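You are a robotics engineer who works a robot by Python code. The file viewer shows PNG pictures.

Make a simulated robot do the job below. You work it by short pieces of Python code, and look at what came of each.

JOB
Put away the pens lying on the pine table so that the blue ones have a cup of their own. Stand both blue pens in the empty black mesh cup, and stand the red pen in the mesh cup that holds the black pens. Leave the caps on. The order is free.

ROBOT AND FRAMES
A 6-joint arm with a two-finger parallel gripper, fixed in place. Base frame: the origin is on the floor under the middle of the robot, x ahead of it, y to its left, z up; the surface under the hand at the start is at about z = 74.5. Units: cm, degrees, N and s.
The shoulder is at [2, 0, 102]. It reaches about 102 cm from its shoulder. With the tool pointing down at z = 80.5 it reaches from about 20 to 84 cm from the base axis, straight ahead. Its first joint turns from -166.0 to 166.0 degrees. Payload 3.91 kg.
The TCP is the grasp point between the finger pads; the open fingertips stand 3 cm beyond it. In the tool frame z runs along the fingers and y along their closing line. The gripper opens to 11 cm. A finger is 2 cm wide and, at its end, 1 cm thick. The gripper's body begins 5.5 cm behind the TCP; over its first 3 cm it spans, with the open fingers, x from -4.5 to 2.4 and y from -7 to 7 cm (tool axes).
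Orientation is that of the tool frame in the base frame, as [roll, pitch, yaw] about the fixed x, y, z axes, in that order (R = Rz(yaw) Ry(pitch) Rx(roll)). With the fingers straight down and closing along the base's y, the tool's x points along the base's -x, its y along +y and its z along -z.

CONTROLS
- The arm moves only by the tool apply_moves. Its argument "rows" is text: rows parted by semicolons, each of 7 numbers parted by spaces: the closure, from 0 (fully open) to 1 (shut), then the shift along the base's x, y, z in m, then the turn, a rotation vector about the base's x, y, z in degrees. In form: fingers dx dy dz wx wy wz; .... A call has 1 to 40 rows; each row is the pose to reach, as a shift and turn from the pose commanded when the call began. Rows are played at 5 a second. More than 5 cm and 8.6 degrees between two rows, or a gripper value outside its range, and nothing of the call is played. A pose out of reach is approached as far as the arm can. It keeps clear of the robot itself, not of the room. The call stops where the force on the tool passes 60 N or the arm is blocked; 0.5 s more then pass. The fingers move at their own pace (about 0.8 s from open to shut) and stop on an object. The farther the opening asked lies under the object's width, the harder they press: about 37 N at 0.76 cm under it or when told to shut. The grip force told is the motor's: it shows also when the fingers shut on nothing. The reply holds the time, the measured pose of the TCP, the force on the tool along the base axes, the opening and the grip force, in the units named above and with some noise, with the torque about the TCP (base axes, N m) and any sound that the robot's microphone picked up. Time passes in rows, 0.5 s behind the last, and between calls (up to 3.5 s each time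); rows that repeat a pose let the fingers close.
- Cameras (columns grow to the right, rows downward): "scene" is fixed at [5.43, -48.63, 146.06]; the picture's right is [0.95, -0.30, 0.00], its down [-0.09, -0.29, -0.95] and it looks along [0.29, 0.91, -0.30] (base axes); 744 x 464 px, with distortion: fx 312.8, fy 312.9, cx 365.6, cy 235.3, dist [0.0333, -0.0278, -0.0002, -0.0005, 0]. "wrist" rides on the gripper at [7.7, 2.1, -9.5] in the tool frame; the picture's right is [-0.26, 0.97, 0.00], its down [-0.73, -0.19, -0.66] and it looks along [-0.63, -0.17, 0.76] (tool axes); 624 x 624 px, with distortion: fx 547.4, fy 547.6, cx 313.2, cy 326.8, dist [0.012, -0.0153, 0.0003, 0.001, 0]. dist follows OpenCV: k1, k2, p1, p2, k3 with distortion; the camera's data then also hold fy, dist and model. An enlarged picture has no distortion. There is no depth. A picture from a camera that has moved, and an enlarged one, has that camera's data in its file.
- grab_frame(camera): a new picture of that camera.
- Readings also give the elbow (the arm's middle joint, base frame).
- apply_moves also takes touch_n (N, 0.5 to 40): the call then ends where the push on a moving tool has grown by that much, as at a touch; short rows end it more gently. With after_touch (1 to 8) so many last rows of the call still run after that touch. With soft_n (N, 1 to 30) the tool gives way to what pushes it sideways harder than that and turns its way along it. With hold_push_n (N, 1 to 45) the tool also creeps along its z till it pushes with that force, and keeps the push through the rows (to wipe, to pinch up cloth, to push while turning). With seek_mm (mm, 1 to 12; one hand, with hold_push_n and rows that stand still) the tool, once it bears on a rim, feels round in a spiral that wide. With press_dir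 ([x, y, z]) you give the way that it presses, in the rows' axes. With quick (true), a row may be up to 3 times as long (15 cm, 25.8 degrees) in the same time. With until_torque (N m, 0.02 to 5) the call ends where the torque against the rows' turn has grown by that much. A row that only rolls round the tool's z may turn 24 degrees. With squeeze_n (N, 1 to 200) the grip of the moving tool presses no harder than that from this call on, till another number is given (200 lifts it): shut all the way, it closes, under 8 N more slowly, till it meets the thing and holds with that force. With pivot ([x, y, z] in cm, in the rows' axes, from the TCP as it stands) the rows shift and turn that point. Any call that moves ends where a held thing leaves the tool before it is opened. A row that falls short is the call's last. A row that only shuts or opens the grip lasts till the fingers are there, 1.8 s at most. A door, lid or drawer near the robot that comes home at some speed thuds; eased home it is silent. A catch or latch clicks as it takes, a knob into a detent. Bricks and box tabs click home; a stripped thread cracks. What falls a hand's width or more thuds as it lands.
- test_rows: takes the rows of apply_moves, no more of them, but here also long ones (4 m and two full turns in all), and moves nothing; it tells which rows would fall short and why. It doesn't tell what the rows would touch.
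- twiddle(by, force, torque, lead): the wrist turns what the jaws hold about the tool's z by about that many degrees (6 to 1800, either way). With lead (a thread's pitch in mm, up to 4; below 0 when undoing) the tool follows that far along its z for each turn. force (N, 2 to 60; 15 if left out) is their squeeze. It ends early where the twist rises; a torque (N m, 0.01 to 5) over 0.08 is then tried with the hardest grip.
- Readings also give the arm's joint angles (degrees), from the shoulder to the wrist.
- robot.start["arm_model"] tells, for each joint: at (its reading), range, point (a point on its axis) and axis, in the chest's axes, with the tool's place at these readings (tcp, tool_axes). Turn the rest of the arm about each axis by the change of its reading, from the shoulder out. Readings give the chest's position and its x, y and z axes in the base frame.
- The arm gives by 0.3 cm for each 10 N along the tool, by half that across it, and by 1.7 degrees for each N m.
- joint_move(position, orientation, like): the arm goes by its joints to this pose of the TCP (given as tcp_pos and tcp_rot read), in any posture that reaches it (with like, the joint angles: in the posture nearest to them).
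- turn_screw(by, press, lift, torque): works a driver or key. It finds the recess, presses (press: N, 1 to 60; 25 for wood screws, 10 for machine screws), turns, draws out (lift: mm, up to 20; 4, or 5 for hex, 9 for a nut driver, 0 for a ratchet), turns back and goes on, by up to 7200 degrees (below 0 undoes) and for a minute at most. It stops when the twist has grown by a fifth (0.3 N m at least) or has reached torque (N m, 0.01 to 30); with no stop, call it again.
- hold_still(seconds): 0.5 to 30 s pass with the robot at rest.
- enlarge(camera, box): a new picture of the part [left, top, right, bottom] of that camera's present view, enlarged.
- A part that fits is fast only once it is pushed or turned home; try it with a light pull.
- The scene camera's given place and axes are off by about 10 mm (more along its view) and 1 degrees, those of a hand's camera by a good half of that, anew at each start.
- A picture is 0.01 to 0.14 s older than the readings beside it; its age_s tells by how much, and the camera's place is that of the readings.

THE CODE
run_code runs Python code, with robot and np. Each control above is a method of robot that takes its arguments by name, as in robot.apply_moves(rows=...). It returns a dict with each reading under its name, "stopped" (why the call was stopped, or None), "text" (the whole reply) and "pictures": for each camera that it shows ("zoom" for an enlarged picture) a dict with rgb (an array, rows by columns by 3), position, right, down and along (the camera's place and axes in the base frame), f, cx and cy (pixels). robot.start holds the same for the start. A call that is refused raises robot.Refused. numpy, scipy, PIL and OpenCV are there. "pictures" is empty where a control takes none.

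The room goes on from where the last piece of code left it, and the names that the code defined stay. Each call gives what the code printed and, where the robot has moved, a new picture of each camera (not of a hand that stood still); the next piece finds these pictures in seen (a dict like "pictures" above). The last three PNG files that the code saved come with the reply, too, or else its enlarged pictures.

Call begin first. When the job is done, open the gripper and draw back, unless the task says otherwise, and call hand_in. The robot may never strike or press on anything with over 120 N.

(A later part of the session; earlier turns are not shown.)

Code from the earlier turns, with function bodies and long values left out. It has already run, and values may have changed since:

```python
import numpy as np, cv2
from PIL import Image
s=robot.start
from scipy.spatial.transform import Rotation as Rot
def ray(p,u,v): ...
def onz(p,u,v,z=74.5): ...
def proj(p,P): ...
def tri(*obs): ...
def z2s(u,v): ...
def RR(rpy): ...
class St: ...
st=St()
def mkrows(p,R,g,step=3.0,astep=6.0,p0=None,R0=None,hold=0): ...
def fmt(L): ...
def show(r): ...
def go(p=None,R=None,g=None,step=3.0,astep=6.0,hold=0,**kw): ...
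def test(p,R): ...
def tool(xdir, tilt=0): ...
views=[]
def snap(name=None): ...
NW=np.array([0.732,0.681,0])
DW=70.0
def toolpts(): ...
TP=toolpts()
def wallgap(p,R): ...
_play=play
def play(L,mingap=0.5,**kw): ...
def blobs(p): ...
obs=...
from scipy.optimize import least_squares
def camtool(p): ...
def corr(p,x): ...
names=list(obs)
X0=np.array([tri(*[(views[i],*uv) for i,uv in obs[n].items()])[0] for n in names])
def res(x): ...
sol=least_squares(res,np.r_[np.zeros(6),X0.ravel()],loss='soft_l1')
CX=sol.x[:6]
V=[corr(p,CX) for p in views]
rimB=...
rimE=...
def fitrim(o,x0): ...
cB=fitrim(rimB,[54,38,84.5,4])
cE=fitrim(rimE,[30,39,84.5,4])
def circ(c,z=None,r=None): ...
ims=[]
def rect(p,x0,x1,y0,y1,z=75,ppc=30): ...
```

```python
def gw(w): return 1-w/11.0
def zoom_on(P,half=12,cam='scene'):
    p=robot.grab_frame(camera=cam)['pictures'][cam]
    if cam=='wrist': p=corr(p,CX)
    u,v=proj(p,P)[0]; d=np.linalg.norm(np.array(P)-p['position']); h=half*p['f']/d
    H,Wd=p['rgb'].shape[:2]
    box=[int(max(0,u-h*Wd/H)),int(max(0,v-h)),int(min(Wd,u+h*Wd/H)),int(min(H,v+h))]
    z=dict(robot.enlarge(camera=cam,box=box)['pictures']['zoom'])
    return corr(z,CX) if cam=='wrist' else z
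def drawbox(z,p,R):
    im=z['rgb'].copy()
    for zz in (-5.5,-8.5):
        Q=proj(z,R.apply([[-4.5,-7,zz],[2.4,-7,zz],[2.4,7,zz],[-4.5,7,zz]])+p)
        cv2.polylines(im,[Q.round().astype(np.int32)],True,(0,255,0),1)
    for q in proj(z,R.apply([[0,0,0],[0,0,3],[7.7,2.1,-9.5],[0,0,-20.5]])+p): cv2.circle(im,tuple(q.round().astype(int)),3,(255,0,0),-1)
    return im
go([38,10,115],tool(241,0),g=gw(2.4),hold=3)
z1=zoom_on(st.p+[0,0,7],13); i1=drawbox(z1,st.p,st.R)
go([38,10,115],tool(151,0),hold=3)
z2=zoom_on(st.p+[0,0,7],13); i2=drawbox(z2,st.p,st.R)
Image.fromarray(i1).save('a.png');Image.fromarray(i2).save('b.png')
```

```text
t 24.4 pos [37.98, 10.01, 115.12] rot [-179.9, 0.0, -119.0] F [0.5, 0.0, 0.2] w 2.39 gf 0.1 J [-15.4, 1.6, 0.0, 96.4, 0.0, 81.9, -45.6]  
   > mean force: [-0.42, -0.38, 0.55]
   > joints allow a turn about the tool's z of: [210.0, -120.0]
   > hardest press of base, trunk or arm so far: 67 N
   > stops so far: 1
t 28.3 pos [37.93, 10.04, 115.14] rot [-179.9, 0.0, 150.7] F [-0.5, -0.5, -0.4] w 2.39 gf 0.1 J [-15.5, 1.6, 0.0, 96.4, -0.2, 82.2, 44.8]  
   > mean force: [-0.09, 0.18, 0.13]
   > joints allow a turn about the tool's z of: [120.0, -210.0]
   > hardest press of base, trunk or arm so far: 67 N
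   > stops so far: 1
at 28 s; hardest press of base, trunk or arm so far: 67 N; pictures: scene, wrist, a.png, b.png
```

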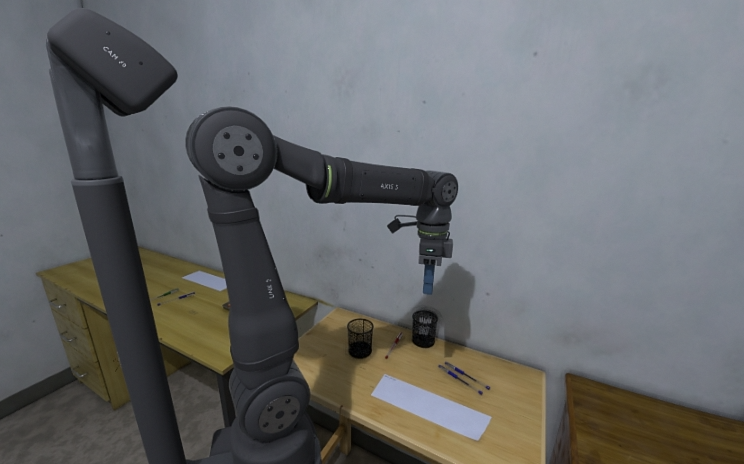

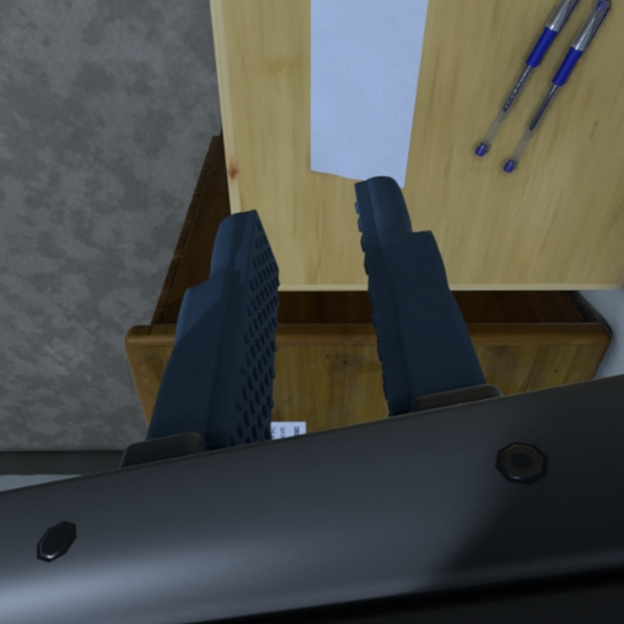

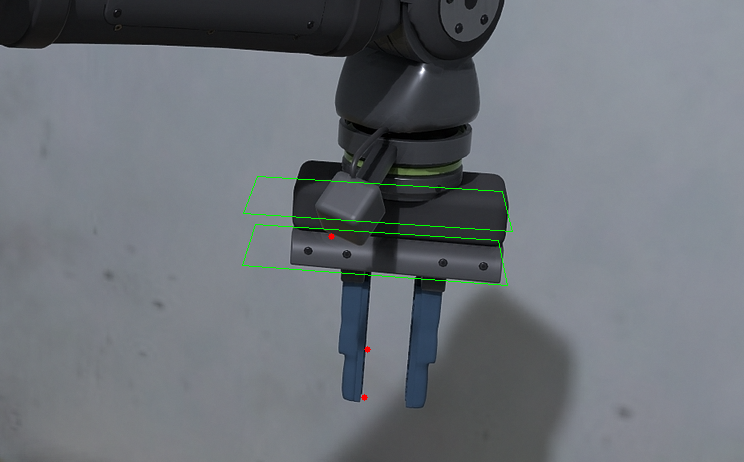

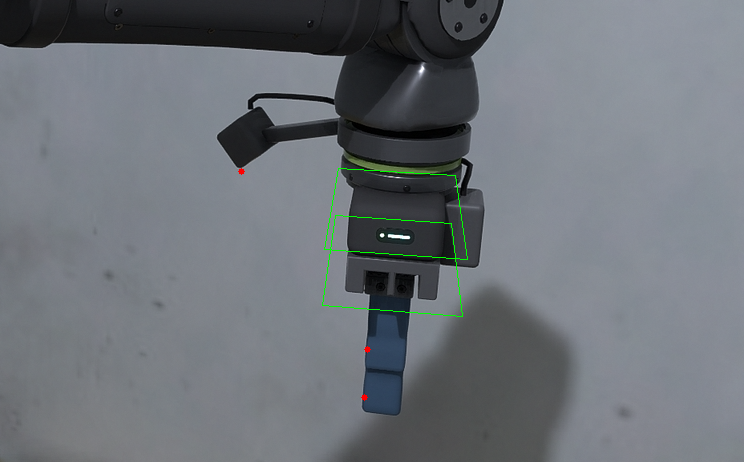

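```python
am=s['arm_model']; CH=np.array([0,0,102.03])
def fk(q):
    R=Rot.identity(); t=np.zeros(3); pts=[]
    for i in range(7):
        P=np.array(am['point'][i]); pts.append(R.apply(P)+t+CH)
        if i==2: continue
        ax=np.array(am['axis'][i]); Ri=Rot.from_rotvec(ax/np.linalg.norm(ax)*(q[i]-am['at'][i]),degrees=True)
        t=t+R.apply(P-Ri.apply(P)); R=R*Ri
    return R.apply(am['tcp'])+t+CH, R*Rot.from_matrix(np.array(am['tool_axes']).T), np.array(pts)
print(fk(st.last['joint angles'])[0],st.last['tcp_pos'])
def ik(p,R,q0):
    def f(x):
        a,b,_=fk(np.insert(x,2,0)); return np.r_[a-p,(b*R.inv()).as_rotvec()*30]
    r=least_squares(f,np.delete(q0,2),method='lm'); return np.insert(r.x,2,0)
def iktrack(ways,q=None):
    q=np.array(st.last['joint angles'] if q is None else q,float); p0,R0,_=fk(q)
    for p,R in ways:
        mx=0; Q=[]
        for _,a,b in mkrows(p,R,0,3,6,p0,R0):
            q2=ik(a,b,q); mx=max(mx,np.abs(q2-q).max()); q=q2; Q.append(q)
        Q=np.array(Q)
        print(np.array(p),q.round(0),'maxstep %.0f'%mx,'|J4,5,6|max',np.abs(Q[:,4:]).max(0).round(0),'J3max %.0f'%Q[:,3].max(),'J5min %.0f'%np.abs(Q[:,5]).min(),'wall %.1f'%wallgap(np.array(p),R),'wrist',fk(q)[2][5].round(0)); p0,R0=np.array(p,float),R
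    return q
q=iktrack([([42,38.3,95],tool(228)),([42,38.3,77.6],tool(228)),([42,30,95],tool(228)),([42.5,28.5,95],tool(90)),([42.5,28.5,77.6],tool(90)),([42.5,28.5,95],tool(90)),([42,26,95],tool(200)),([42,26,95],tool(270,30)),([42.5,25,77.6],tool(270,30)),([42,26,100],tool(270,0))])
print('cam on top')
for az in (-20,0,15):
    iktrack([([42,30,103],tool(330,0)),([45,35,103],tool(az,-55)),([50,40,98],tool(az,-55)),([50,40,87],tool(az,-55))],q)
z=dict(V[6]); im=cv2.resize(z['rgb'][240:440,210:410],None,fx=4,fy=4,interpolation=cv2.INTER_CUBIC)
im2=cv2.resize(V[0]['rgb'][200:400,310:510],None,fx=4,fy=4,interpolation=cv2.INTER_CUBIC)
Image.fromarray((255*(np.hstack([im,im2])/255)**0.6).astype(np.uint8)).save('a.png')
```

```text
[ 37.95   9.9  115.06] [37.93, 10.04, 115.14]
[42.  38.3 95. ] [-44.  36.   0.  84.   0.  60.  -4.] maxstep 5 |J4,5,6|max [ 0. 80. 42.] J3max 97 J5min 60 wall 6.2 wrist [ 42.  38. 115.]
[42.  38.3 77.6] [-44.  52.   0.  87.   0.  41.  -4.] maxstep 3 |J4,5,6|max [ 0. 57.  4.] J3max 87 J5min 41 wall 6.2 wrist [42. 38. 98.]
[42 30 95] [-37.  30.   0.  94.   0.  57. -11.] maxstep 3 |J4,5,6|max [ 0. 57. 11.] J3max 94 J5min 43 wall 11.8 wrist [ 42.  30. 115.]
[42.5 28.5 95. ] [-35.  29.   0.  94.   0.  56. 125.] maxstep 6 |J4,5,6|max [  0.  57. 125.] J3max 94 J5min 56 wall 9.5 wrist [ 43.  29. 115.]
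[42.5 28.5 77.6] [-35.  48.   0.  97.   0.  35. 125.] maxstep 4 |J4,5,6|max [  0.  53. 125.] J3max 98 J5min 35 wall 9.5 wrist [43. 29. 98.]
[42.5 28.5 95. ] [-35.  29.   0.  94.   0.  56. 125.] maxstep 4 |J4,5,6|max [  0.  56. 125.] J3max 98 J5min 38 wall 9.5 wrist [ 43.  29. 115.]
[42 26 95] [-33.  27.   0.  97.   0.  55.  13.] maxstep 6 |J4,5,6|max [  0.  56. 119.] J3max 97 J5min 55 wall 14.5 wrist [ 42.  26. 115.]
[42 26 95] [-21.  25.   0. 106.  41.  45. -97.] maxstep 10 |J4,5,6|max [41. 53. 97.] J3max 107 J5min 40 wall 15.6 wrist [ 42.  16. 113.]
[42.5 25.  77.6] [ -20.   47.    0.  108.   65.   31. -129.] maxstep 6 |J4,5,6|max [ 65.  42. 129.] J3max 108 J5min 31 wall 16.0 wrist [42. 15. 95.]
[ 42  26 100] [-33.  23.   0.  95.   0.  62. -57.] maxstep 14 |J4,5,6|max [ 53.  62. 115.] J3max 108 J5min 31 wall 13.4 wrist [ 42.  26. 120.]
cam on top
[ 42  30 103] [ -37.   24.    0.   89.    0.   67. -113.] maxstep 5 |J4,5,6|max [  0.  67. 113.] J3max 94 J5min 63 wall 11.4 wrist [ 42.  30. 123.]
[ 45  35 103] [-56.  29.   0.  96. -66.  61. -66.] maxstep 7 |J4,5,6|max [ 66.  65. 110.] J3max 96 J5min 57 wall 8.4 wrist [ 29.  41. 115.]
[50 40 98] [-55.  41.   0.  85. -67.  59. -65.] maxstep 4 |J4,5,6|max [67. 60. 65.] J3max 92 J5min 59 wall 1.4 wrist [ 34.  46. 110.]
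[50 40 87] [-55.  52.   0.  86. -74.  55. -52.] maxstep 3 |J4,5,6|max [74. 58. 62.] J3max 86 J5min 55 wall 1.4 wrist [34. 46. 99.]
[ 42  30 103] [ -37.   24.    0.   89.    0.   67. -113.] maxstep 5 |J4,5,6|max [  0.  67. 113.] J3max 94 J5min 63 wall 11.4 wrist [ 42.  30. 123.]
[ 45  35 103] [-53.  24.   0. 104. -77.  42. -70.] maxstep 10 |J4,5,6|max [ 77.  64. 112.] J3max 104 J5min 42 wall 10.7 wrist [ 28.  35. 115.]
[50 40 98] [-52.  36.   0.  94. -80.  41. -67.] maxstep 4 |J4,5,6|max [80. 42. 68.] J3max 101 J5min 41 wall 3.7 wrist [ 33.  40. 110.]
[50 40 87] [-52.  48.   0.  95. -95.  40. -47.] maxstep 5 |J4,5,6|max [95. 41. 62.] J3max 95 J5min 40 wall 3.7 wrist [33. 40. 99.]
[ 42  30 103] [ -37.   24.    0.   89.    0.   67. -113.] maxstep 5 |J4,5,6|max [  0.  67. 113.] J3max 94 J5min 63 wall 11.4 wrist [ 42.  30. 123.]
[ 45  35 103] [-49.  20.   0. 109. -89.  27. -71.] maxstep 14 |J4,5,6|max [ 89.  64. 114.] J3max 109 J5min 27 wall 12.7 wrist [ 29.  31. 115.]
[50 40 98] [-48.  33.   0. 100. -95.  27. -64.] maxstep 4 |J4,5,6|max [95. 27. 68.] J3max 106 J5min 27 wall 5.6 wrist [ 34.  36. 110.]
[50 40 87] [ -48.   46.    0.  100. -119.   31.  -37.] maxstep 8 |J4,5,6|max [119.  31.  56.] J3max 101 J5min 27 wall 5.6 wrist [34. 36. 99.]
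at 28 s; hardest press of base, trunk or arm so far: 67 N; pictures: a.png
```

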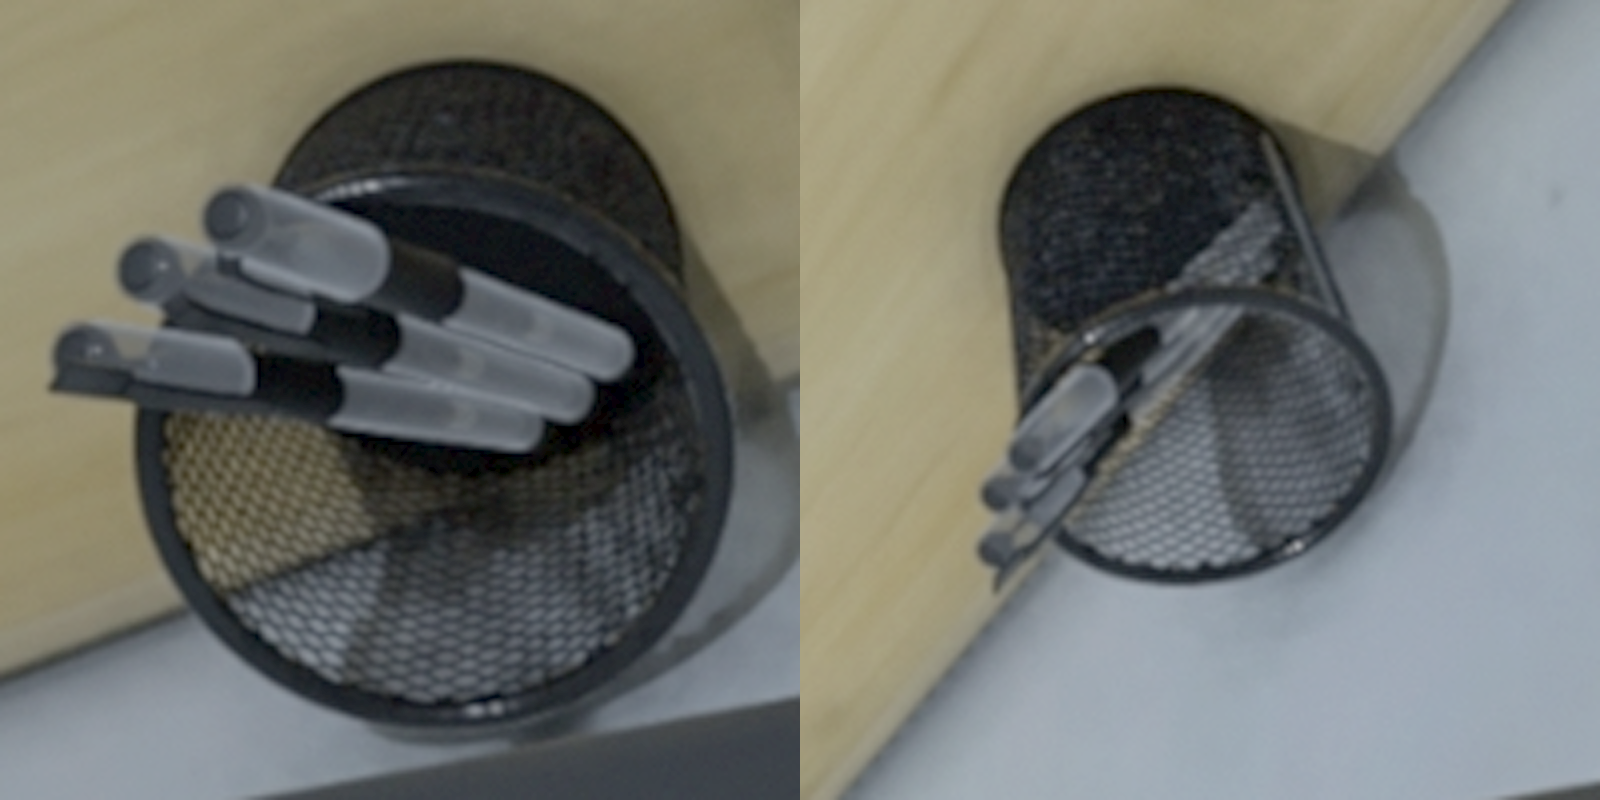

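```python
K1=np.array([50.3,34.76,87.57]);K3=np.array([52.84,33.51,87.62])
K1t=onz(V[6],367.5,328.8,75.7);K3t=onz(V[6],343.8,347.5,75.7);print(K1t,K3t,np.linalg.norm(K1-K1t))
def hv(az): return np.array([np.cos(np.radians(az)),np.sin(np.radians(az)),0])
def show(r):
    print('t',r['t'],'pos',r['tcp_pos'],'rot',r['tcp_rot'],'F',r['contact_force'],'w',r['width'],'gf',r['gripper_force'],'J',r['joint angles'],'STOP' if r['stopped'] else '',r['stopped'] or '')
    for l in r['text'].split('\n'):
        if not any(l.startswith(k) for k in ('t:','tcp_','contact_force','torque','width','gripper_force','joint angles','elbow','chest','joints allow','stops so far','stopped in')) and 'so far: 67 N' not in l: print('   >',l)
redT=np.array([37.3,33.1,75.05]); redA=48.2
gp=redT+7*hv(redA)
go([gp[0],gp[1]-3,100],tool(redA+180),g=gw(2.6))
go([gp[0],gp[1],86],step=2,hold=3)
p=corr(snap(),CX)
def mark(p,pts,lines=(),name='a.png',gam=0.8):
    im=(255*(p['rgb']/255)**gam).astype(np.uint8).copy()
    for L in lines: cv2.polylines(im,[proj(p,np.array(L)).round().astype(np.int32)],False,(0,255,0),1)
    if len(pts):
        for q in proj(p,np.array(pts)): cv2.circle(im,tuple(int(a) for a in q.round()),3,(255,255,0),-1)
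    if name: Image.fromarray(im).save(name)
    return im
mark(p,[redT,gp,redT+15*hv(redA)],[[redT,redT+15*hv(redA)]]);
```

```text
[53.83 42.03 75.7 ] [55.9  40.97 75.7 ] 14.359446763238404
t 31.4 pos [42.03, 35.29, 99.98] rot [-179.9, -0.2, -131.9] F [-0.2, -0.1, 0.6] w 2.61 gf 0.0 J [-41.5, 29.8, 0.0, 84.9, -0.2, 65.5, -6.4]  
t 33.6 pos [41.98, 38.3, 85.95] rot [-179.9, -0.1, -132.1] F [-0.6, 0.6, -0.1] w 2.61 gf 0.0 J [-43.8, 43.5, 0.0, 86.6, -0.2, 50.0, -4.0]  
   > mean force: [0.63, 0.1, -0.45]
view 8 [35.11 33.93 95.5 ] [ 0.55  0.35 -0.76]
at 34 s; hardest press of base, trunk or arm so far: 67 N; pictures: scene, wrist, a.png
```

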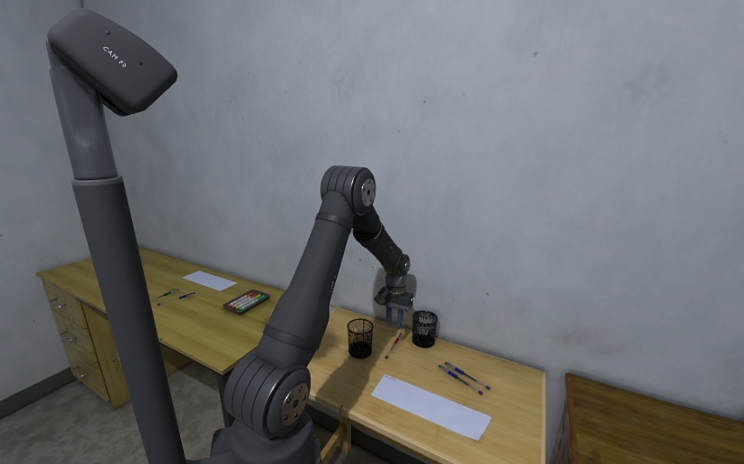

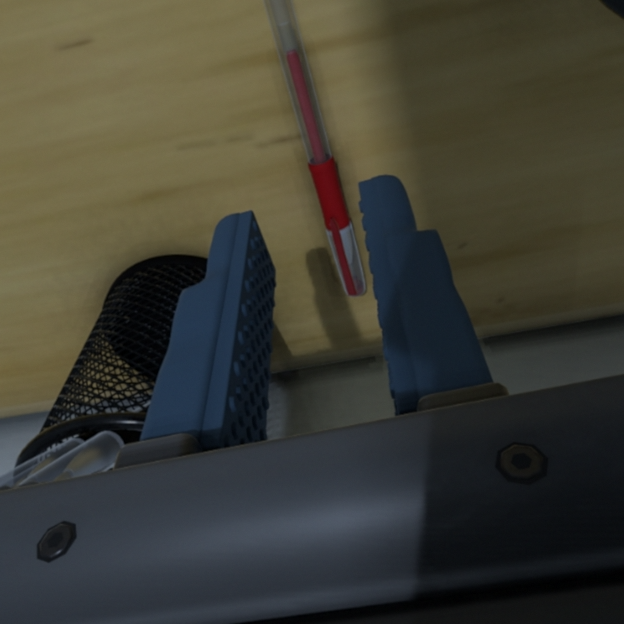

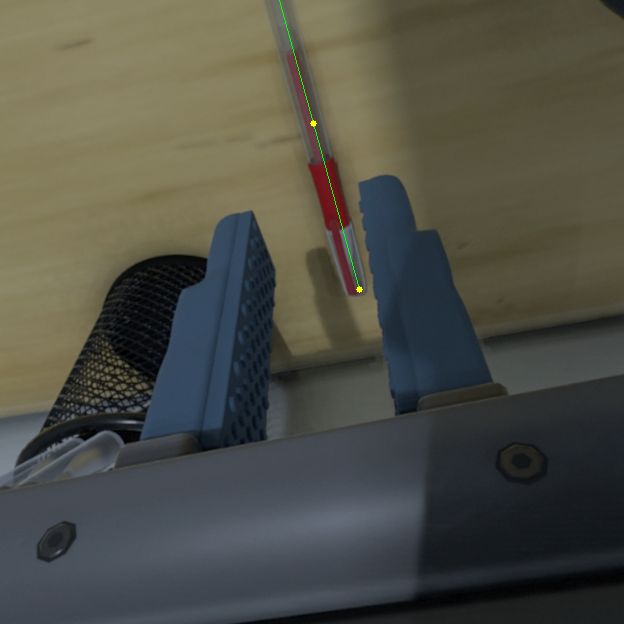

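```python
go([gp[0],gp[1],79.8],step=1,hold=2,touch_n=4)
Image.fromarray(zoom_on(st.p+[0,0,4],14)['rgb']).save('a.png')
```

```text
t 36.6 pos [41.92, 38.23, 79.89] rot [-179.9, -0.1, -132.1] F [-0.1, 0.1, -0.7] w 2.61 gf 0.0 J [-43.8, 49.8, 0.0, 86.9, -0.2, 43.5, -3.9]  
   > mean force: [-0.19, 0.16, -0.25]
at 37 s; hardest press of base, trunk or arm so far: 67 N; pictures: scene, wrist, a.png
```

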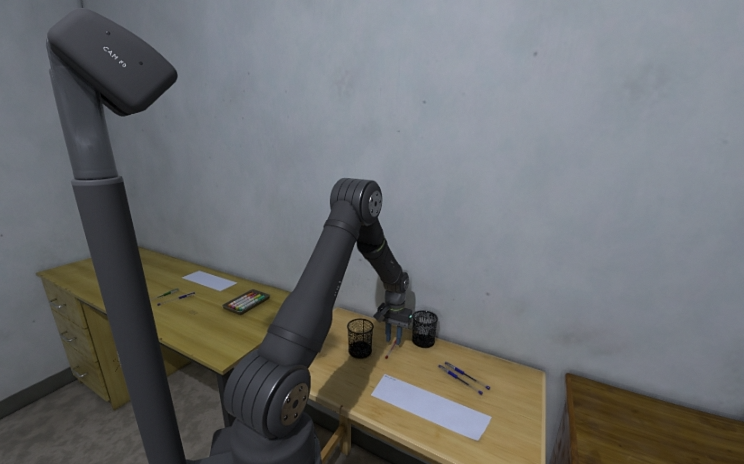

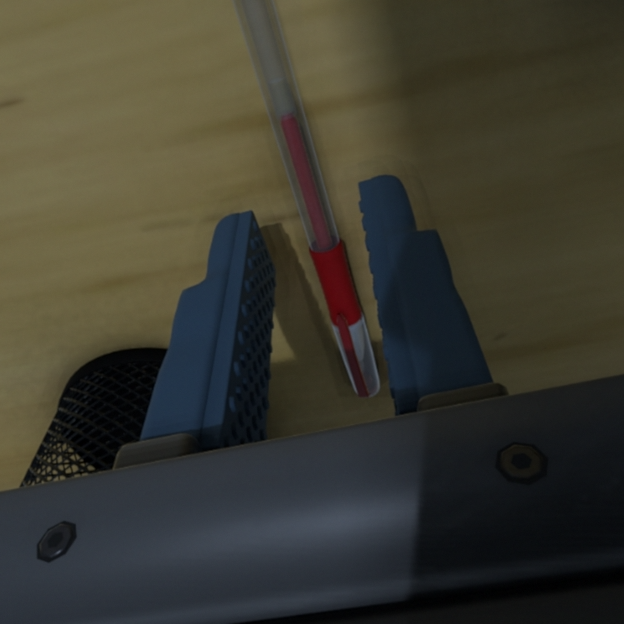

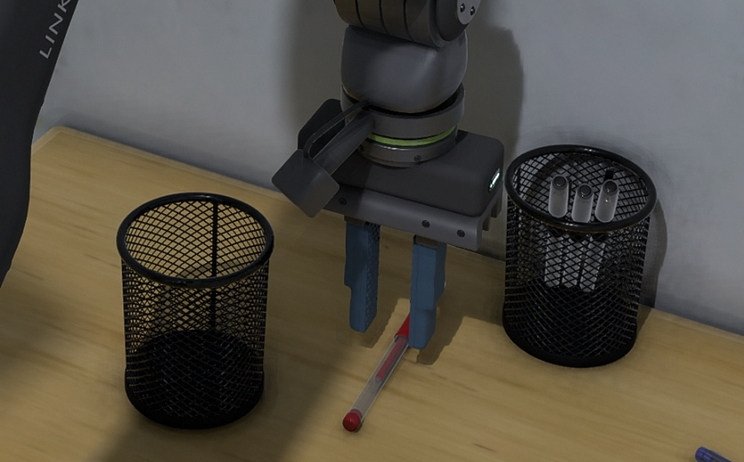

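```python
go([gp[0],gp[1],78.2],step=0.5,touch_n=3)
r=go([gp[0],gp[1],77.0],step=0.1,touch_n=3)
r=robot.hold_still(seconds=0.5); show(r)
```

```text
t 38.0 pos [41.94, 38.36, 78.28] rot [-179.9, -0.1, -132.1] F [0.2, -0.4, 0.0] w 2.61 gf 0.0 J [-43.8, 51.4, 0.0, 86.8, -0.2, 42.0, -3.9]  
short by 0.5409580984099935
t 40.5 pos [41.96, 38.35, 77.54] rot [-179.9, -0.1, -132.1] F [0.0, 0.3, 1.0] w 2.61 gf 0.1 J [-43.8, 52.2, 0.0, 86.7, -0.2, 41.3, -3.9] STOP stopped in row 10: the force on the tool changed by as much as was asked; the commanded pose now lies on the row's line, as far along as the tool got
t 41.0 pos [41.95, 38.36, 77.54] rot [-179.9, -0.1, -132.1] F [-0.6, -0.5, 0.6] w 2.61 gf 0.1 J [-43.8, 52.2, 0.0, 86.7, -0.2, 41.3, -3.9]  
   > mean force: [0.02, -0.27, -0.03]
at 41 s; hardest press of base, trunk or arm so far: 67 N; pictures: scene, wrist
```

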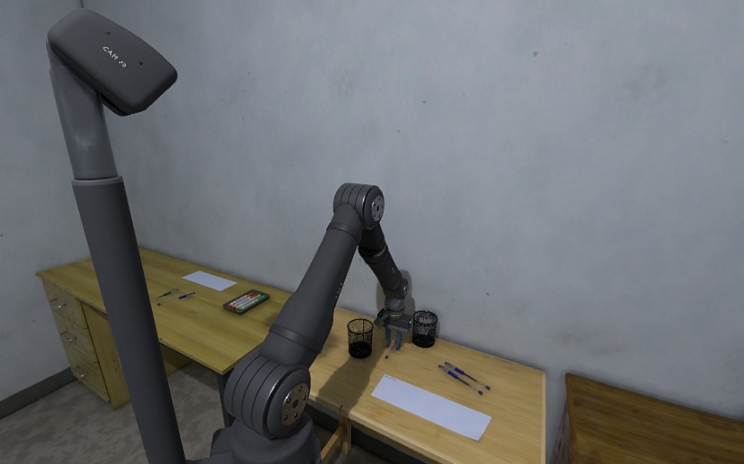

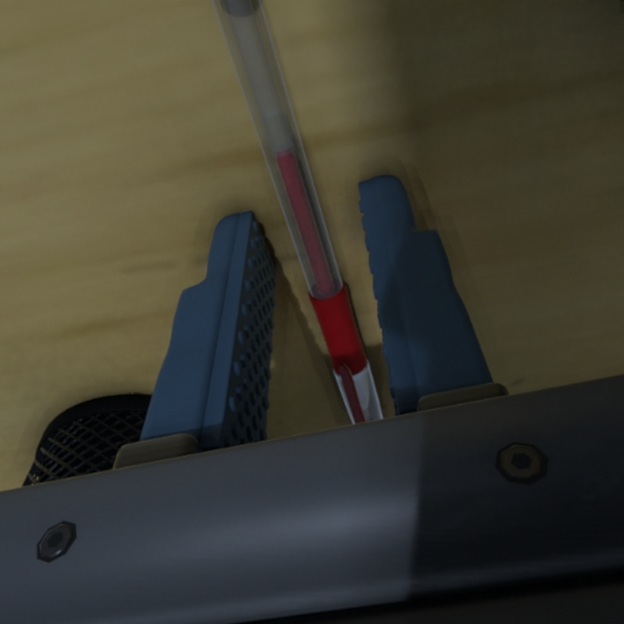

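```python
st.R=tool(redA+180); st.p=np.array([gp[0],gp[1],77.54])
def _play(L,**kw):
    for i in range(0,len(L),40):
        ch=L[i:i+40]; p0,R0=st.p.copy(),st.R
        r=robot.apply_moves(rows=fmt(ch),**kw); st.last=r
        st.g,st.p,st.R=ch[-1]
        m=np.array(r['tcp_pos'],float); err=np.linalg.norm(m-st.p)
        if r['stopped'] and "row's line" in r['stopped'] and (R0*st.R.inv()).magnitude()<1e-3:
            d=st.p-p0; st.p=p0+d*np.dot(m-p0,d)/np.dot(d,d); break
        if r['stopped'] or err>1.0:
            st.p=m; st.R=RR(r['tcp_rot']); print('short by',err); break
    show(r); return r
go(st.p+[0,0,0.08])
go(g=1.0,hold=5,squeeze_n=15)
go(st.p+[0,0,3],step=0.6,hold=1)
snap('a.png');
```

```text
t 41.6 pos [41.94, 38.3, 77.59] rot [-179.9, -0.1, -132.1] F [-0.1, -0.5, -0.2] w 2.61 gf 0.1 J [-43.8, 52.1, 0.0, 86.8, -0.2, 41.2, -4.0]  
t 43.9 pos [41.93, 38.32, 77.58] rot [-179.9, -0.2, -132.1] F [-0.4, -0.2, 0.1] w 0.8 gf 17.2 J [-43.8, 52.1, 0.0, 86.8, -0.2, 41.3, -3.9]  
   > mean force: [-0.19, 0.32, 0.11]
t 45.3 pos [41.92, 38.2, 80.64] rot [-179.9, -0.1, -132.1] F [0.7, -0.3, 0.1] w 0.8 gf 15.9 J [-43.8, 48.8, 0.0, 87.1, -0.2, 44.2, -4.0]  
view 9 [35.14 33.91 90.08] [ 0.55  0.35 -0.76]
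at 45 s; hardest press of base, trunk or arm so far: 67 N; pictures: scene, wrist, a.png
```

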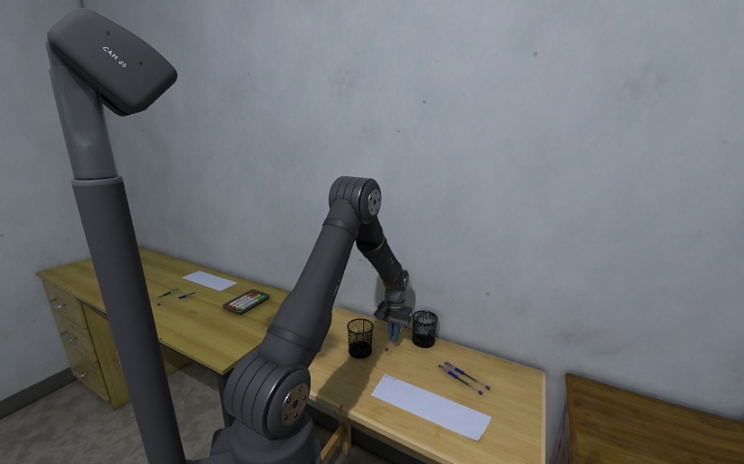

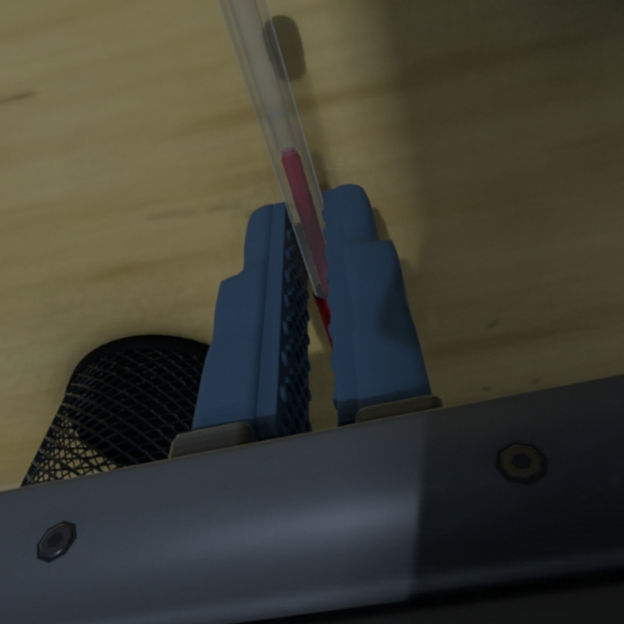

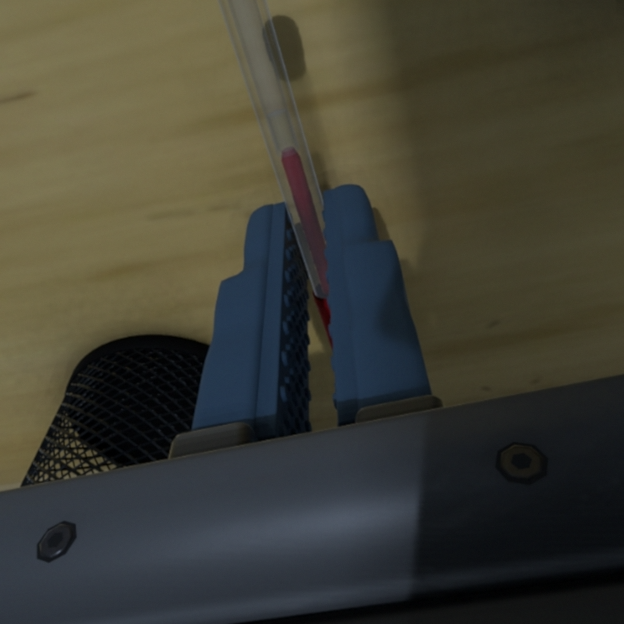

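```python
go([gp[0],gp[1],95],step=2)
go([42.5,28.5,95],step=2)
go(R=tool(90))
go([42.5,28.5,81],step=2,hold=2)
Image.fromarray(zoom_on(st.p+[0,0,2],14)['rgb']).save('a.png')
```

```text
t 47.3 pos [41.88, 38.34, 95.08] rot [-179.9, -0.1, -132.1] F [0.4, -0.7, 0.4] w 0.8 gf 16.2 J [-43.8, 35.6, 0.0, 84.0, -0.1, 60.4, -4.0]  
t 48.8 pos [42.34, 28.48, 94.98] rot [-180.0, -0.1, -132.1] F [0.6, 0.3, -0.3] w 0.8 gf 16.5 J [-35.2, 29.1, 0.0, 94.5, -0.1, 56.4, -12.7]  
t 53.9 pos [42.42, 28.48, 94.94] rot [179.9, -0.1, 90.1] F [-0.3, 0.5, -0.1] w 0.8 gf 16.2 J [-35.1, 29.1, 0.0, 94.6, 0.0, 56.2, 125.0]  
t 55.7 pos [42.63, 28.37, 80.8] rot [179.9, -0.1, 90.3] F [0.0, 0.4, -0.4] w 0.8 gf 16.4 J [-35.1, 43.6, 0.0, 97.8, 0.0, 38.6, 124.8]  
   > mean force: [0.08, 0.33, -0.2]
at 56 s; hardest press of base, trunk or arm so far: 67 N; pictures: scene, wrist, a.png
```

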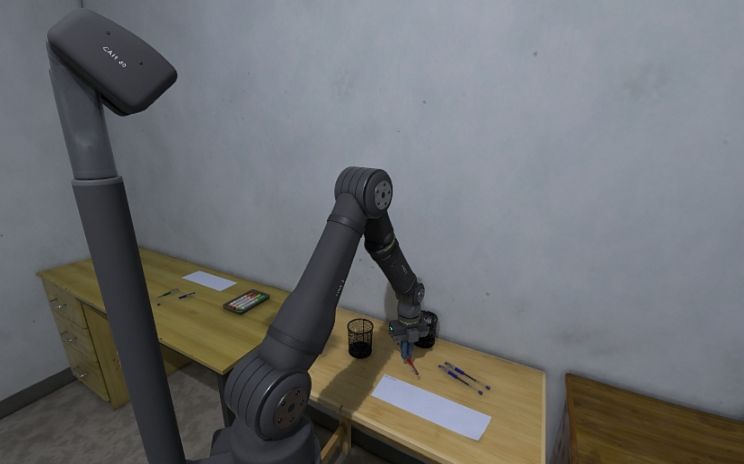

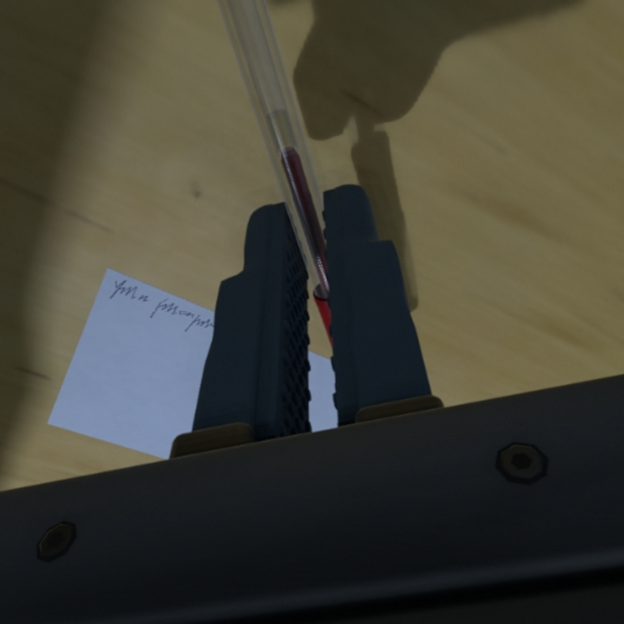

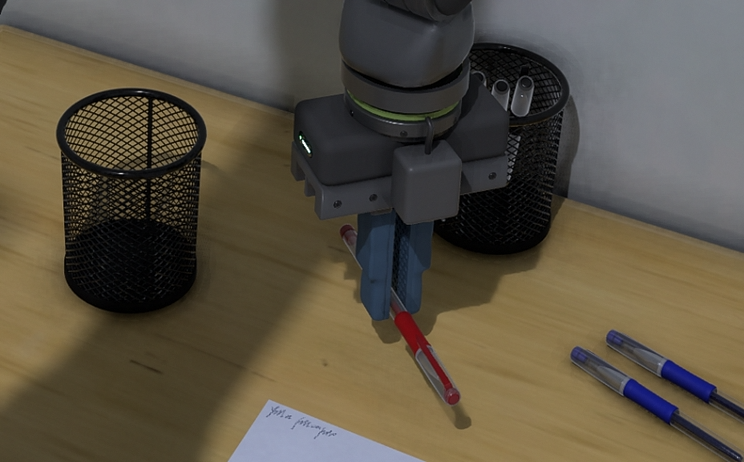

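```python
go([42.5,28.5,78.2],step=0.6,touch_n=3)
go([42.5,28.5,77.62],step=0.1,touch_n=3)
go(g=gw(1.6),hold=4)
go(g=gw(3.4),hold=6)
go([42.5,28.5,84],step=1,hold=2)
p=corr(snap(),CX); print(blobs(p))
go([42.5,27,96],step=2)
```

```text
t 57.2 pos [42.53, 28.44, 78.09] rot [180.0, -0.1, 89.6] F [-0.1, 0.6, 0.9] w 0.8 gf 16.5 J [-35.1, 46.9, 0.0, 97.5, 0.0, 35.5, 125.3]  
t 58.7 pos [42.54, 28.44, 77.61] rot [179.9, -0.1, 89.6] F [-0.8, 0.0, 0.3] w 0.8 gf 16.5 J [-35.1, 47.5, 0.0, 97.5, 0.0, 35.0, 125.3]  
t 60.1 pos [42.54, 28.44, 77.62] rot [179.9, -0.1, 89.6] F [-0.1, 0.2, 0.4] w 1.59 gf 0.0 J [-35.1, 47.5, 0.0, 97.5, 0.0, 35.0, 125.3]  
   > mean force: [0.0, -0.03, -0.11]
t 62.1 pos [42.54, 28.44, 77.62] rot [179.9, -0.1, 89.6] F [-0.8, -0.3, 0.3] w 3.38 gf 0.0 J [-35.1, 47.5, 0.0, 97.5, 0.0, 35.0, 125.3]  
   > mean force: [0.1, 0.09, -0.23]
t 64.0 pos [42.49, 28.38, 84.06] rot [179.9, -0.1, 89.6] F [0.9, 0.4, 0.0] w 3.38 gf 0.0 J [-35.1, 40.0, 0.0, 97.7, 0.0, 42.2, 125.3]  
   > mean force: [-0.05, -0.25, 0.11]
view 10 [44.62 36.15 93.47] [-0.17 -0.63 -0.76]
[('r', array([307.2, 119.1]), np.int32(210), array([42.5 , 29.12, 75.  ])), ('r', array([334.7, 218.4]), np.int32(1676), array([42.49, 25.23, 75.  ])), ('b', array([613.6, 158.2]), np.int32(41), array([52.61, 24.81, 75.  ])), ('b', array([621.8, 164.9]), np.int32(31), array([52.91, 24.47, 75.  ]))]
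t 65.9 pos [42.44, 26.94, 96.15] rot [179.9, -0.2, 89.6] F [-0.5, -0.3, 0.0] w 3.38 gf 0.1 J [-33.7, 27.2, 0.0, 95.5, 0.0, 57.2, 123.9]
at 66 s; hardest press of base, trunk or arm so far: 67 N; pictures: scene, wrist
```

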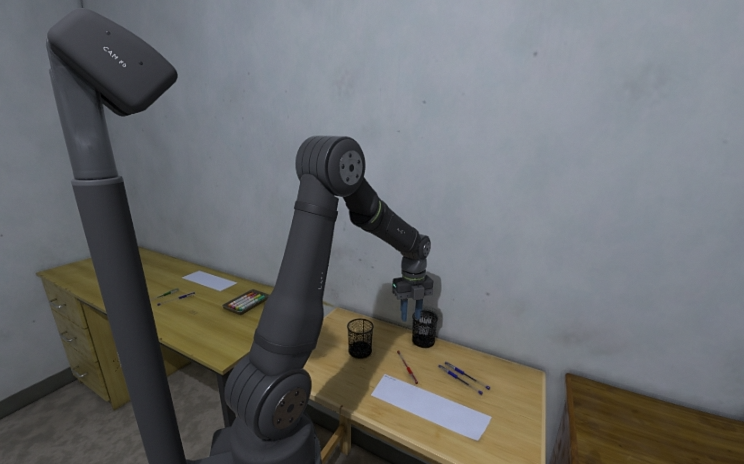

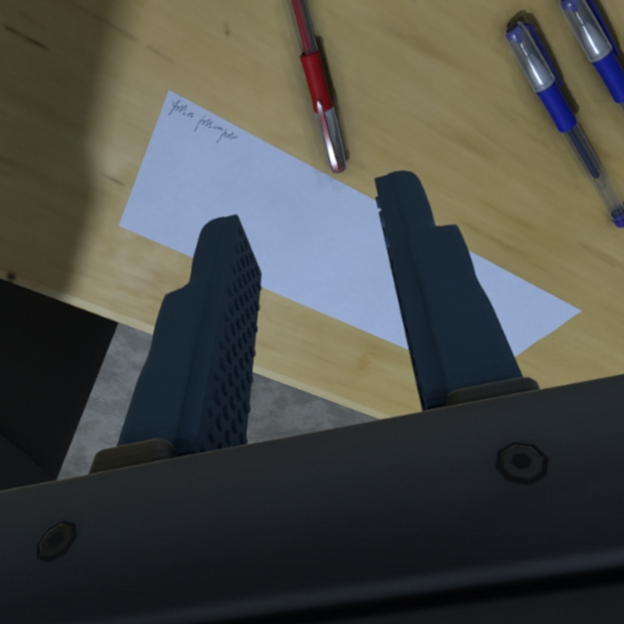

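```python
go([42.5,26,96],tool(180))
go([42.5,24,96],tool(270))
Rg=tool(270,30)
corner=np.array([42.5,25.24,74.6])
Pg=corner-Rg.apply([1,0,3]); print(Pg)
go(Pg+[0,0,12],Rg,g=gw(2.6),step=2,astep=4)
go(Pg+[0,0,3],step=1.5,hold=3)
p=corr(snap(),CX); print(blobs(p))
mark(p,[corner],[[[42.5,35.5,75.05],[42.5,20.5,75.05]]])
Image.fromarray(zoom_on(st.p+[0,0,2],14)['rgb']).save('b.png')
```

```text
t 69.4 pos [42.45, 25.81, 95.89] rot [179.9, 0.0, -179.8] F [-1.0, -1.1, -0.2] w 3.38 gf 0.1 J [-32.6, 26.8, 0.0, 96.4, 0.2, 56.8, 32.3]  
t 72.7 pos [42.44, 23.89, 95.97] rot [-179.9, 0.1, -90.1] F [-0.2, -0.1, -0.3] w 3.38 gf 0.2 J [-30.5, 25.5, 0.0, 98.3, 0.1, 56.2, -59.5]  
[42.5  24.61 77.7 ]
t 74.8 pos [42.55, 24.41, 89.6] rot [179.8, 30.0, -90.1] F [0.3, 0.3, -0.2] w 2.61 gf 0.1 J [-19.5, 31.0, 0.0, 108.0, 46.6, 40.4, -106.7]  
t 76.7 pos [42.61, 24.63, 80.67] rot [179.8, 30.0, -90.1] F [-0.2, -1.0, 0.2] w 2.61 gf 0.1 J [-19.6, 42.7, 0.0, 108.3, 59.4, 33.1, -122.5]  
   > mean force: [0.42, 0.04, -0.73]
view 11 [40.27 13.21 85.11] [ 0.17  0.93 -0.34]
[('r', array([281. ,  93.1]), np.int32(3898), array([42.47, 24.57, 75.  ]))]
at 77 s; hardest press of base, trunk or arm so far: 67 N; pictures: scene, wrist, a.png, b.png
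```

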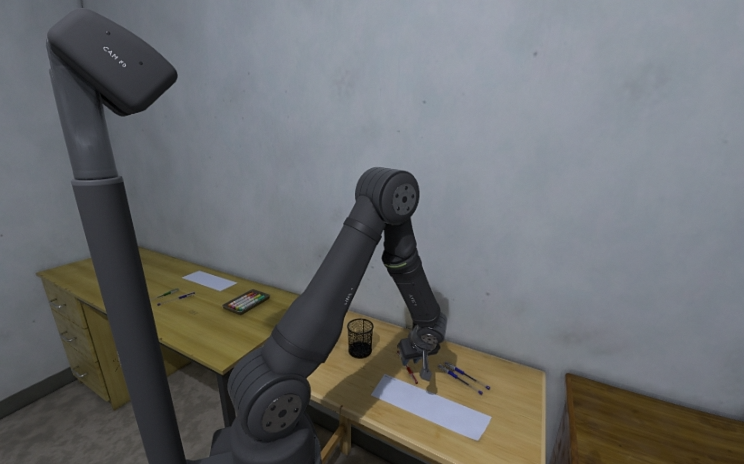

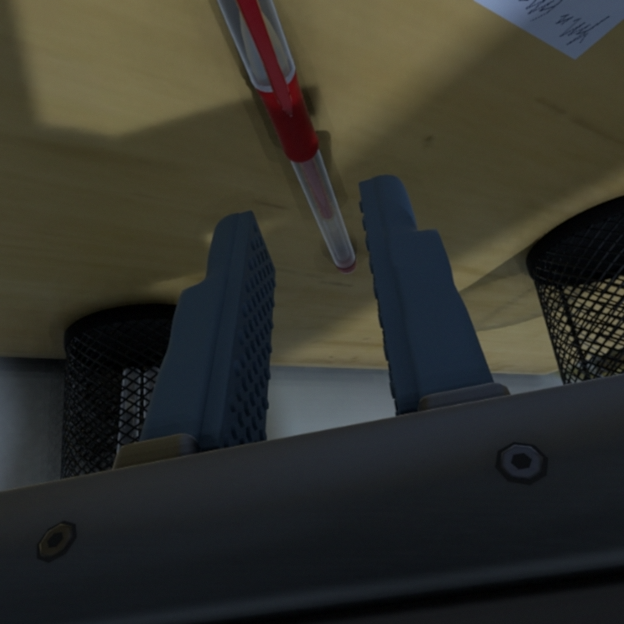

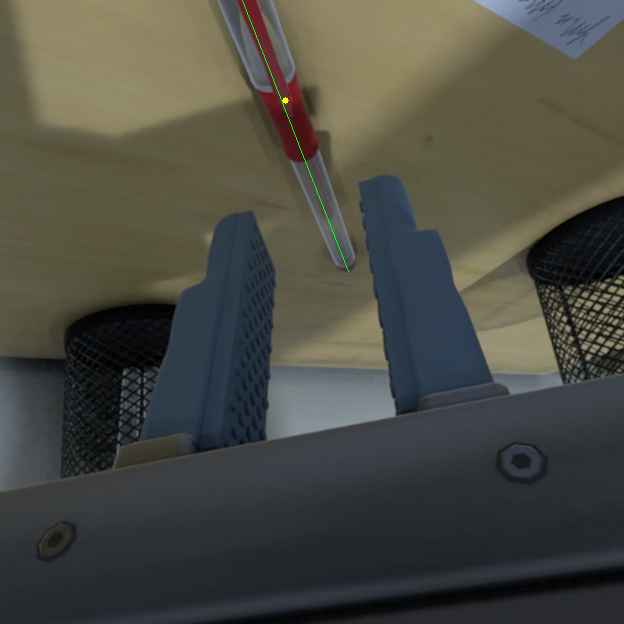

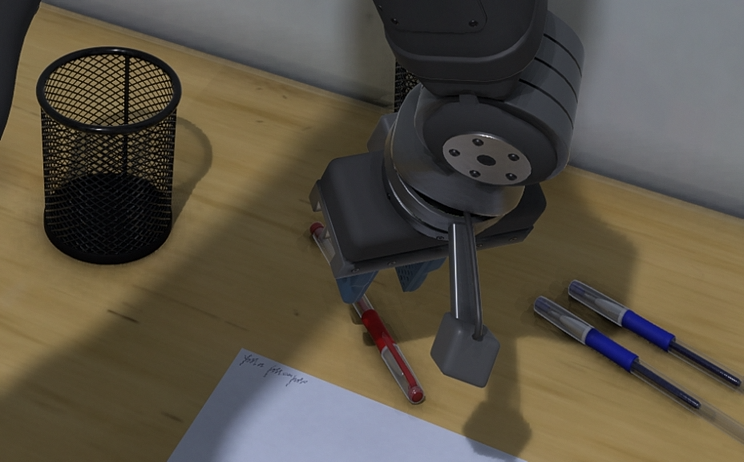

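```python
go(Pg+[0,0,0.5],step=0.6,touch_n=3)
go(Pg+[0,0,-0.6],step=0.1,touch_n=3)
go(st.p+[0,0,0.05])
go(g=1.0,hold=5,squeeze_n=15)
Pgr=np.array(st.last['tcp_pos']); snap('a.png')
go(st.p+[0,0,4],step=0.6,hold=1)
Image.fromarray(zoom_on(st.p+[0,0,0],10)['rgb']).save('b.png')
```

```text
t 78.1 pos [42.45, 24.59, 78.16] rot [179.7, 30.0, -90.1] F [-0.5, 0.5, 0.2] w 2.61 gf 0.0 J [-19.5, 46.2, 0.0, 107.9, 63.7, 31.7, -127.7]  
t 80.4 pos [42.52, 24.46, 77.61] rot [179.8, 30.0, -90.1] F [-0.8, 0.1, -0.3] w 2.61 gf 0.0 J [-19.5, 47.0, 0.0, 107.8, 64.7, 31.4, -128.9] STOP stopped in row 9: the force on the tool changed by as much as was asked; the commanded pose now lies on the row's line, as far along as the tool got
t 80.7 pos [42.52, 24.46, 77.61] rot [179.8, 29.9, -90.1] F [0.2, 0.6, 0.3] w 2.62 gf 0.0 J [-19.5, 47.0, 0.0, 107.8, 64.7, 31.4, -128.9]  
t 83.1 pos [42.52, 24.46, 77.61] rot [179.8, 29.9, -90.1] F [-0.1, -0.2, 1.0] w 0.93 gf 16.6 J [-19.5, 47.0, 0.0, 107.8, 64.7, 31.4, -128.8]  
   > mean force: [0.07, -0.03, 0.05]
view 12 [40.42 13.24 81.93] [ 0.17  0.93 -0.34]
t 84.8 pos [42.55, 24.56, 81.6] rot [179.8, 29.9, -90.1] F [-0.1, 0.6, -0.1] w 0.93 gf 17.1 J [-19.4, 41.4, 0.0, 108.5, 57.8, 33.7, -120.8]
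at 85 s; hardest press of base, trunk or arm so far: 67 N; pictures: scene, wrist, a.png, b.png
```

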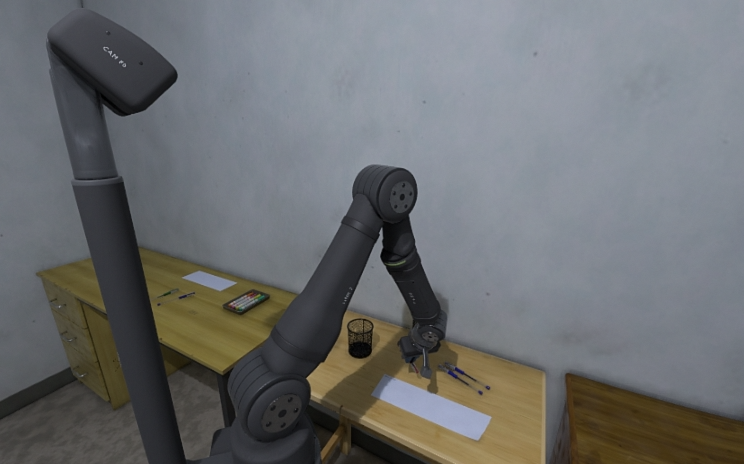

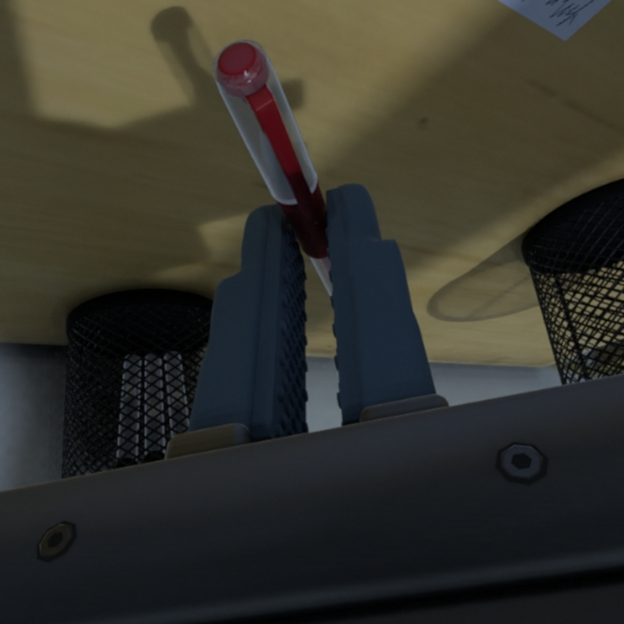

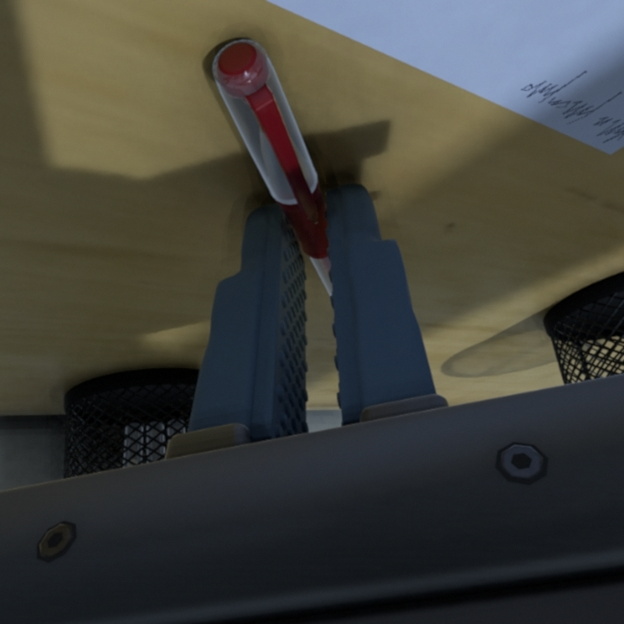

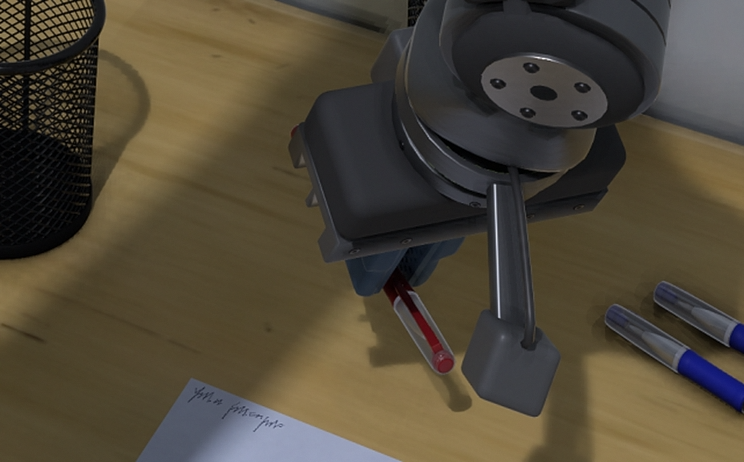

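```python
tailT=Rg.inv().apply(np.array([42.5,35.5,75.0])-Pgr); capT=Rg.inv().apply(np.array([42.5,20.5,75.1])-Pgr); print(tailT,capT)
def boxd(P,lo,hi):
    lo=np.array(lo);hi=np.array(hi); q=np.abs(P-(lo+hi)/2)-(hi-lo)/2
    return np.linalg.norm(np.maximum(q,0),axis=1)+np.minimum(q.max(1),0)
def handd(Pw,p,R,w=1.9):
    P=R.inv().apply(Pw-p); h=w/2
    B=[((-1,-h-1,0.3),(1,h+1,3)),((-1.1,-h-1.55,-5.5),(1.1,h+1.55,0.5)),((-2.5,-5.8,-11.5),(2.5,5.8,-5.5)),((-4.5,-1.8,-11.2),(-2.4,1.8,-7)),((6.5,0.2,-13),(11,4.4,-8.5)),((-4.3,-4.3,-20),(4.3,4.3,-11.5))]
    return np.min([boxd(P,*b) for b in B],0)
def seg(a,b,n=40): return a+(b-a)*np.linspace(0,1,n)[:,None]
def pend(A,B): return np.min(np.linalg.norm(A[:,None]-B[None],axis=2))
def clear(p,R,cup,others,tT,cT,allc=()):
    t=p+R.apply(tT); c=p+R.apply(cT); S=seg(t,c)
    ins=S[S[:,2]<84.6]
    dwall=np.min(3.8+0.3*(ins[:,2]-74.5)/10-np.linalg.norm(ins[:,:2]-cup[:2],axis=1))-0.52 if len(ins) else 9
    dp=min([pend(S,seg(a,b))-1.03 for a,b in others]+[9])
    dr=min(handd(circ(cc,84.15,4.3),p,R).min()-0.25 for cc in (cB,cE))
    dh=min([handd(seg(a,b),p,R).min()-0.75 for a,b in others]+[9])
    return np.array([dwall,dp,dr,dh,wallgap(p,R)])
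def ext(t,c):
    d=(c-t)/np.linalg.norm(c-t); return (c-15*d,c)
blacks=[ext(K1t,K1),ext((K1t+K3t)/2+[0.1,0.2,0],(K1+K3)/2+[-0.1,-0.2,0]),ext(K3t,K3)]
def pose(x,tT,h):
    tx,ty,az,tilt,roll=x
    R=Rot.from_rotvec(hv(az)*roll,degrees=True)*tool(az,tilt)
    return np.array([tx,ty,74.8+h])-R.apply(tT),R
from scipy.optimize import differential_evolution as de
for h in (0.2,0.8):
  for side,bx in (('+v',[(50,53.8),(36,42.5)]),('-v',[(54,57.5),(35,42)])):
    def cost(x):
        c=clear(*pose(x,tailT,h),cB,blacks,tailT,capT); return -min(c[0],c[1],c[2]*0.8,c[3]*0.7,c[4]*0.4)
    r=de(cost,bx+[(-25,40),(-70,-35),(-20,20)],maxiter=60,popsize=10,seed=1,polish=False,tol=1e-3)
    p_,R_=pose(r.x,tailT,h); print(h,side,r.x,clear(p_,R_,cB,blacks,tailT,capT),'tcp',p_,'cap',p_+R_.apply(capT))
```

```text
[-8.26  0.02  7.78] [4.68 0.02 0.19]
0.2 +v [ 51.35  40.71 -23.11 -53.42   3.52] [0.13 0.12 0.15 0.3  0.96] tcp [49.86 40.61 86.25] cap [52.48 39.23 89.88]
0.2 -v [ 56.09  37.11   8.65 -55.72 -11.56] [0.51 0.41 0.52 0.59 2.07] tcp [53.99 39.08 85.97] cap [56.64 40.23 89.66]
0.8 +v [ 51.23  40.28 -22.01 -56.22   1.55] [0.29 0.29 0.37 0.74 1.28] tcp [49.38 40.72 86.78] cap [51.9  39.57 90.57]
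0.8 -v [ 56.15  37.35   5.71 -54.76  -8.32] [0.61 0.6  0.75 0.87 1.58] tcp [54.4  38.83 86.71] cap [57.19 39.63 90.39]
at 85 s; hardest press of base, trunk or arm so far: 67 N; pictures: none, as the robot has not moved
```

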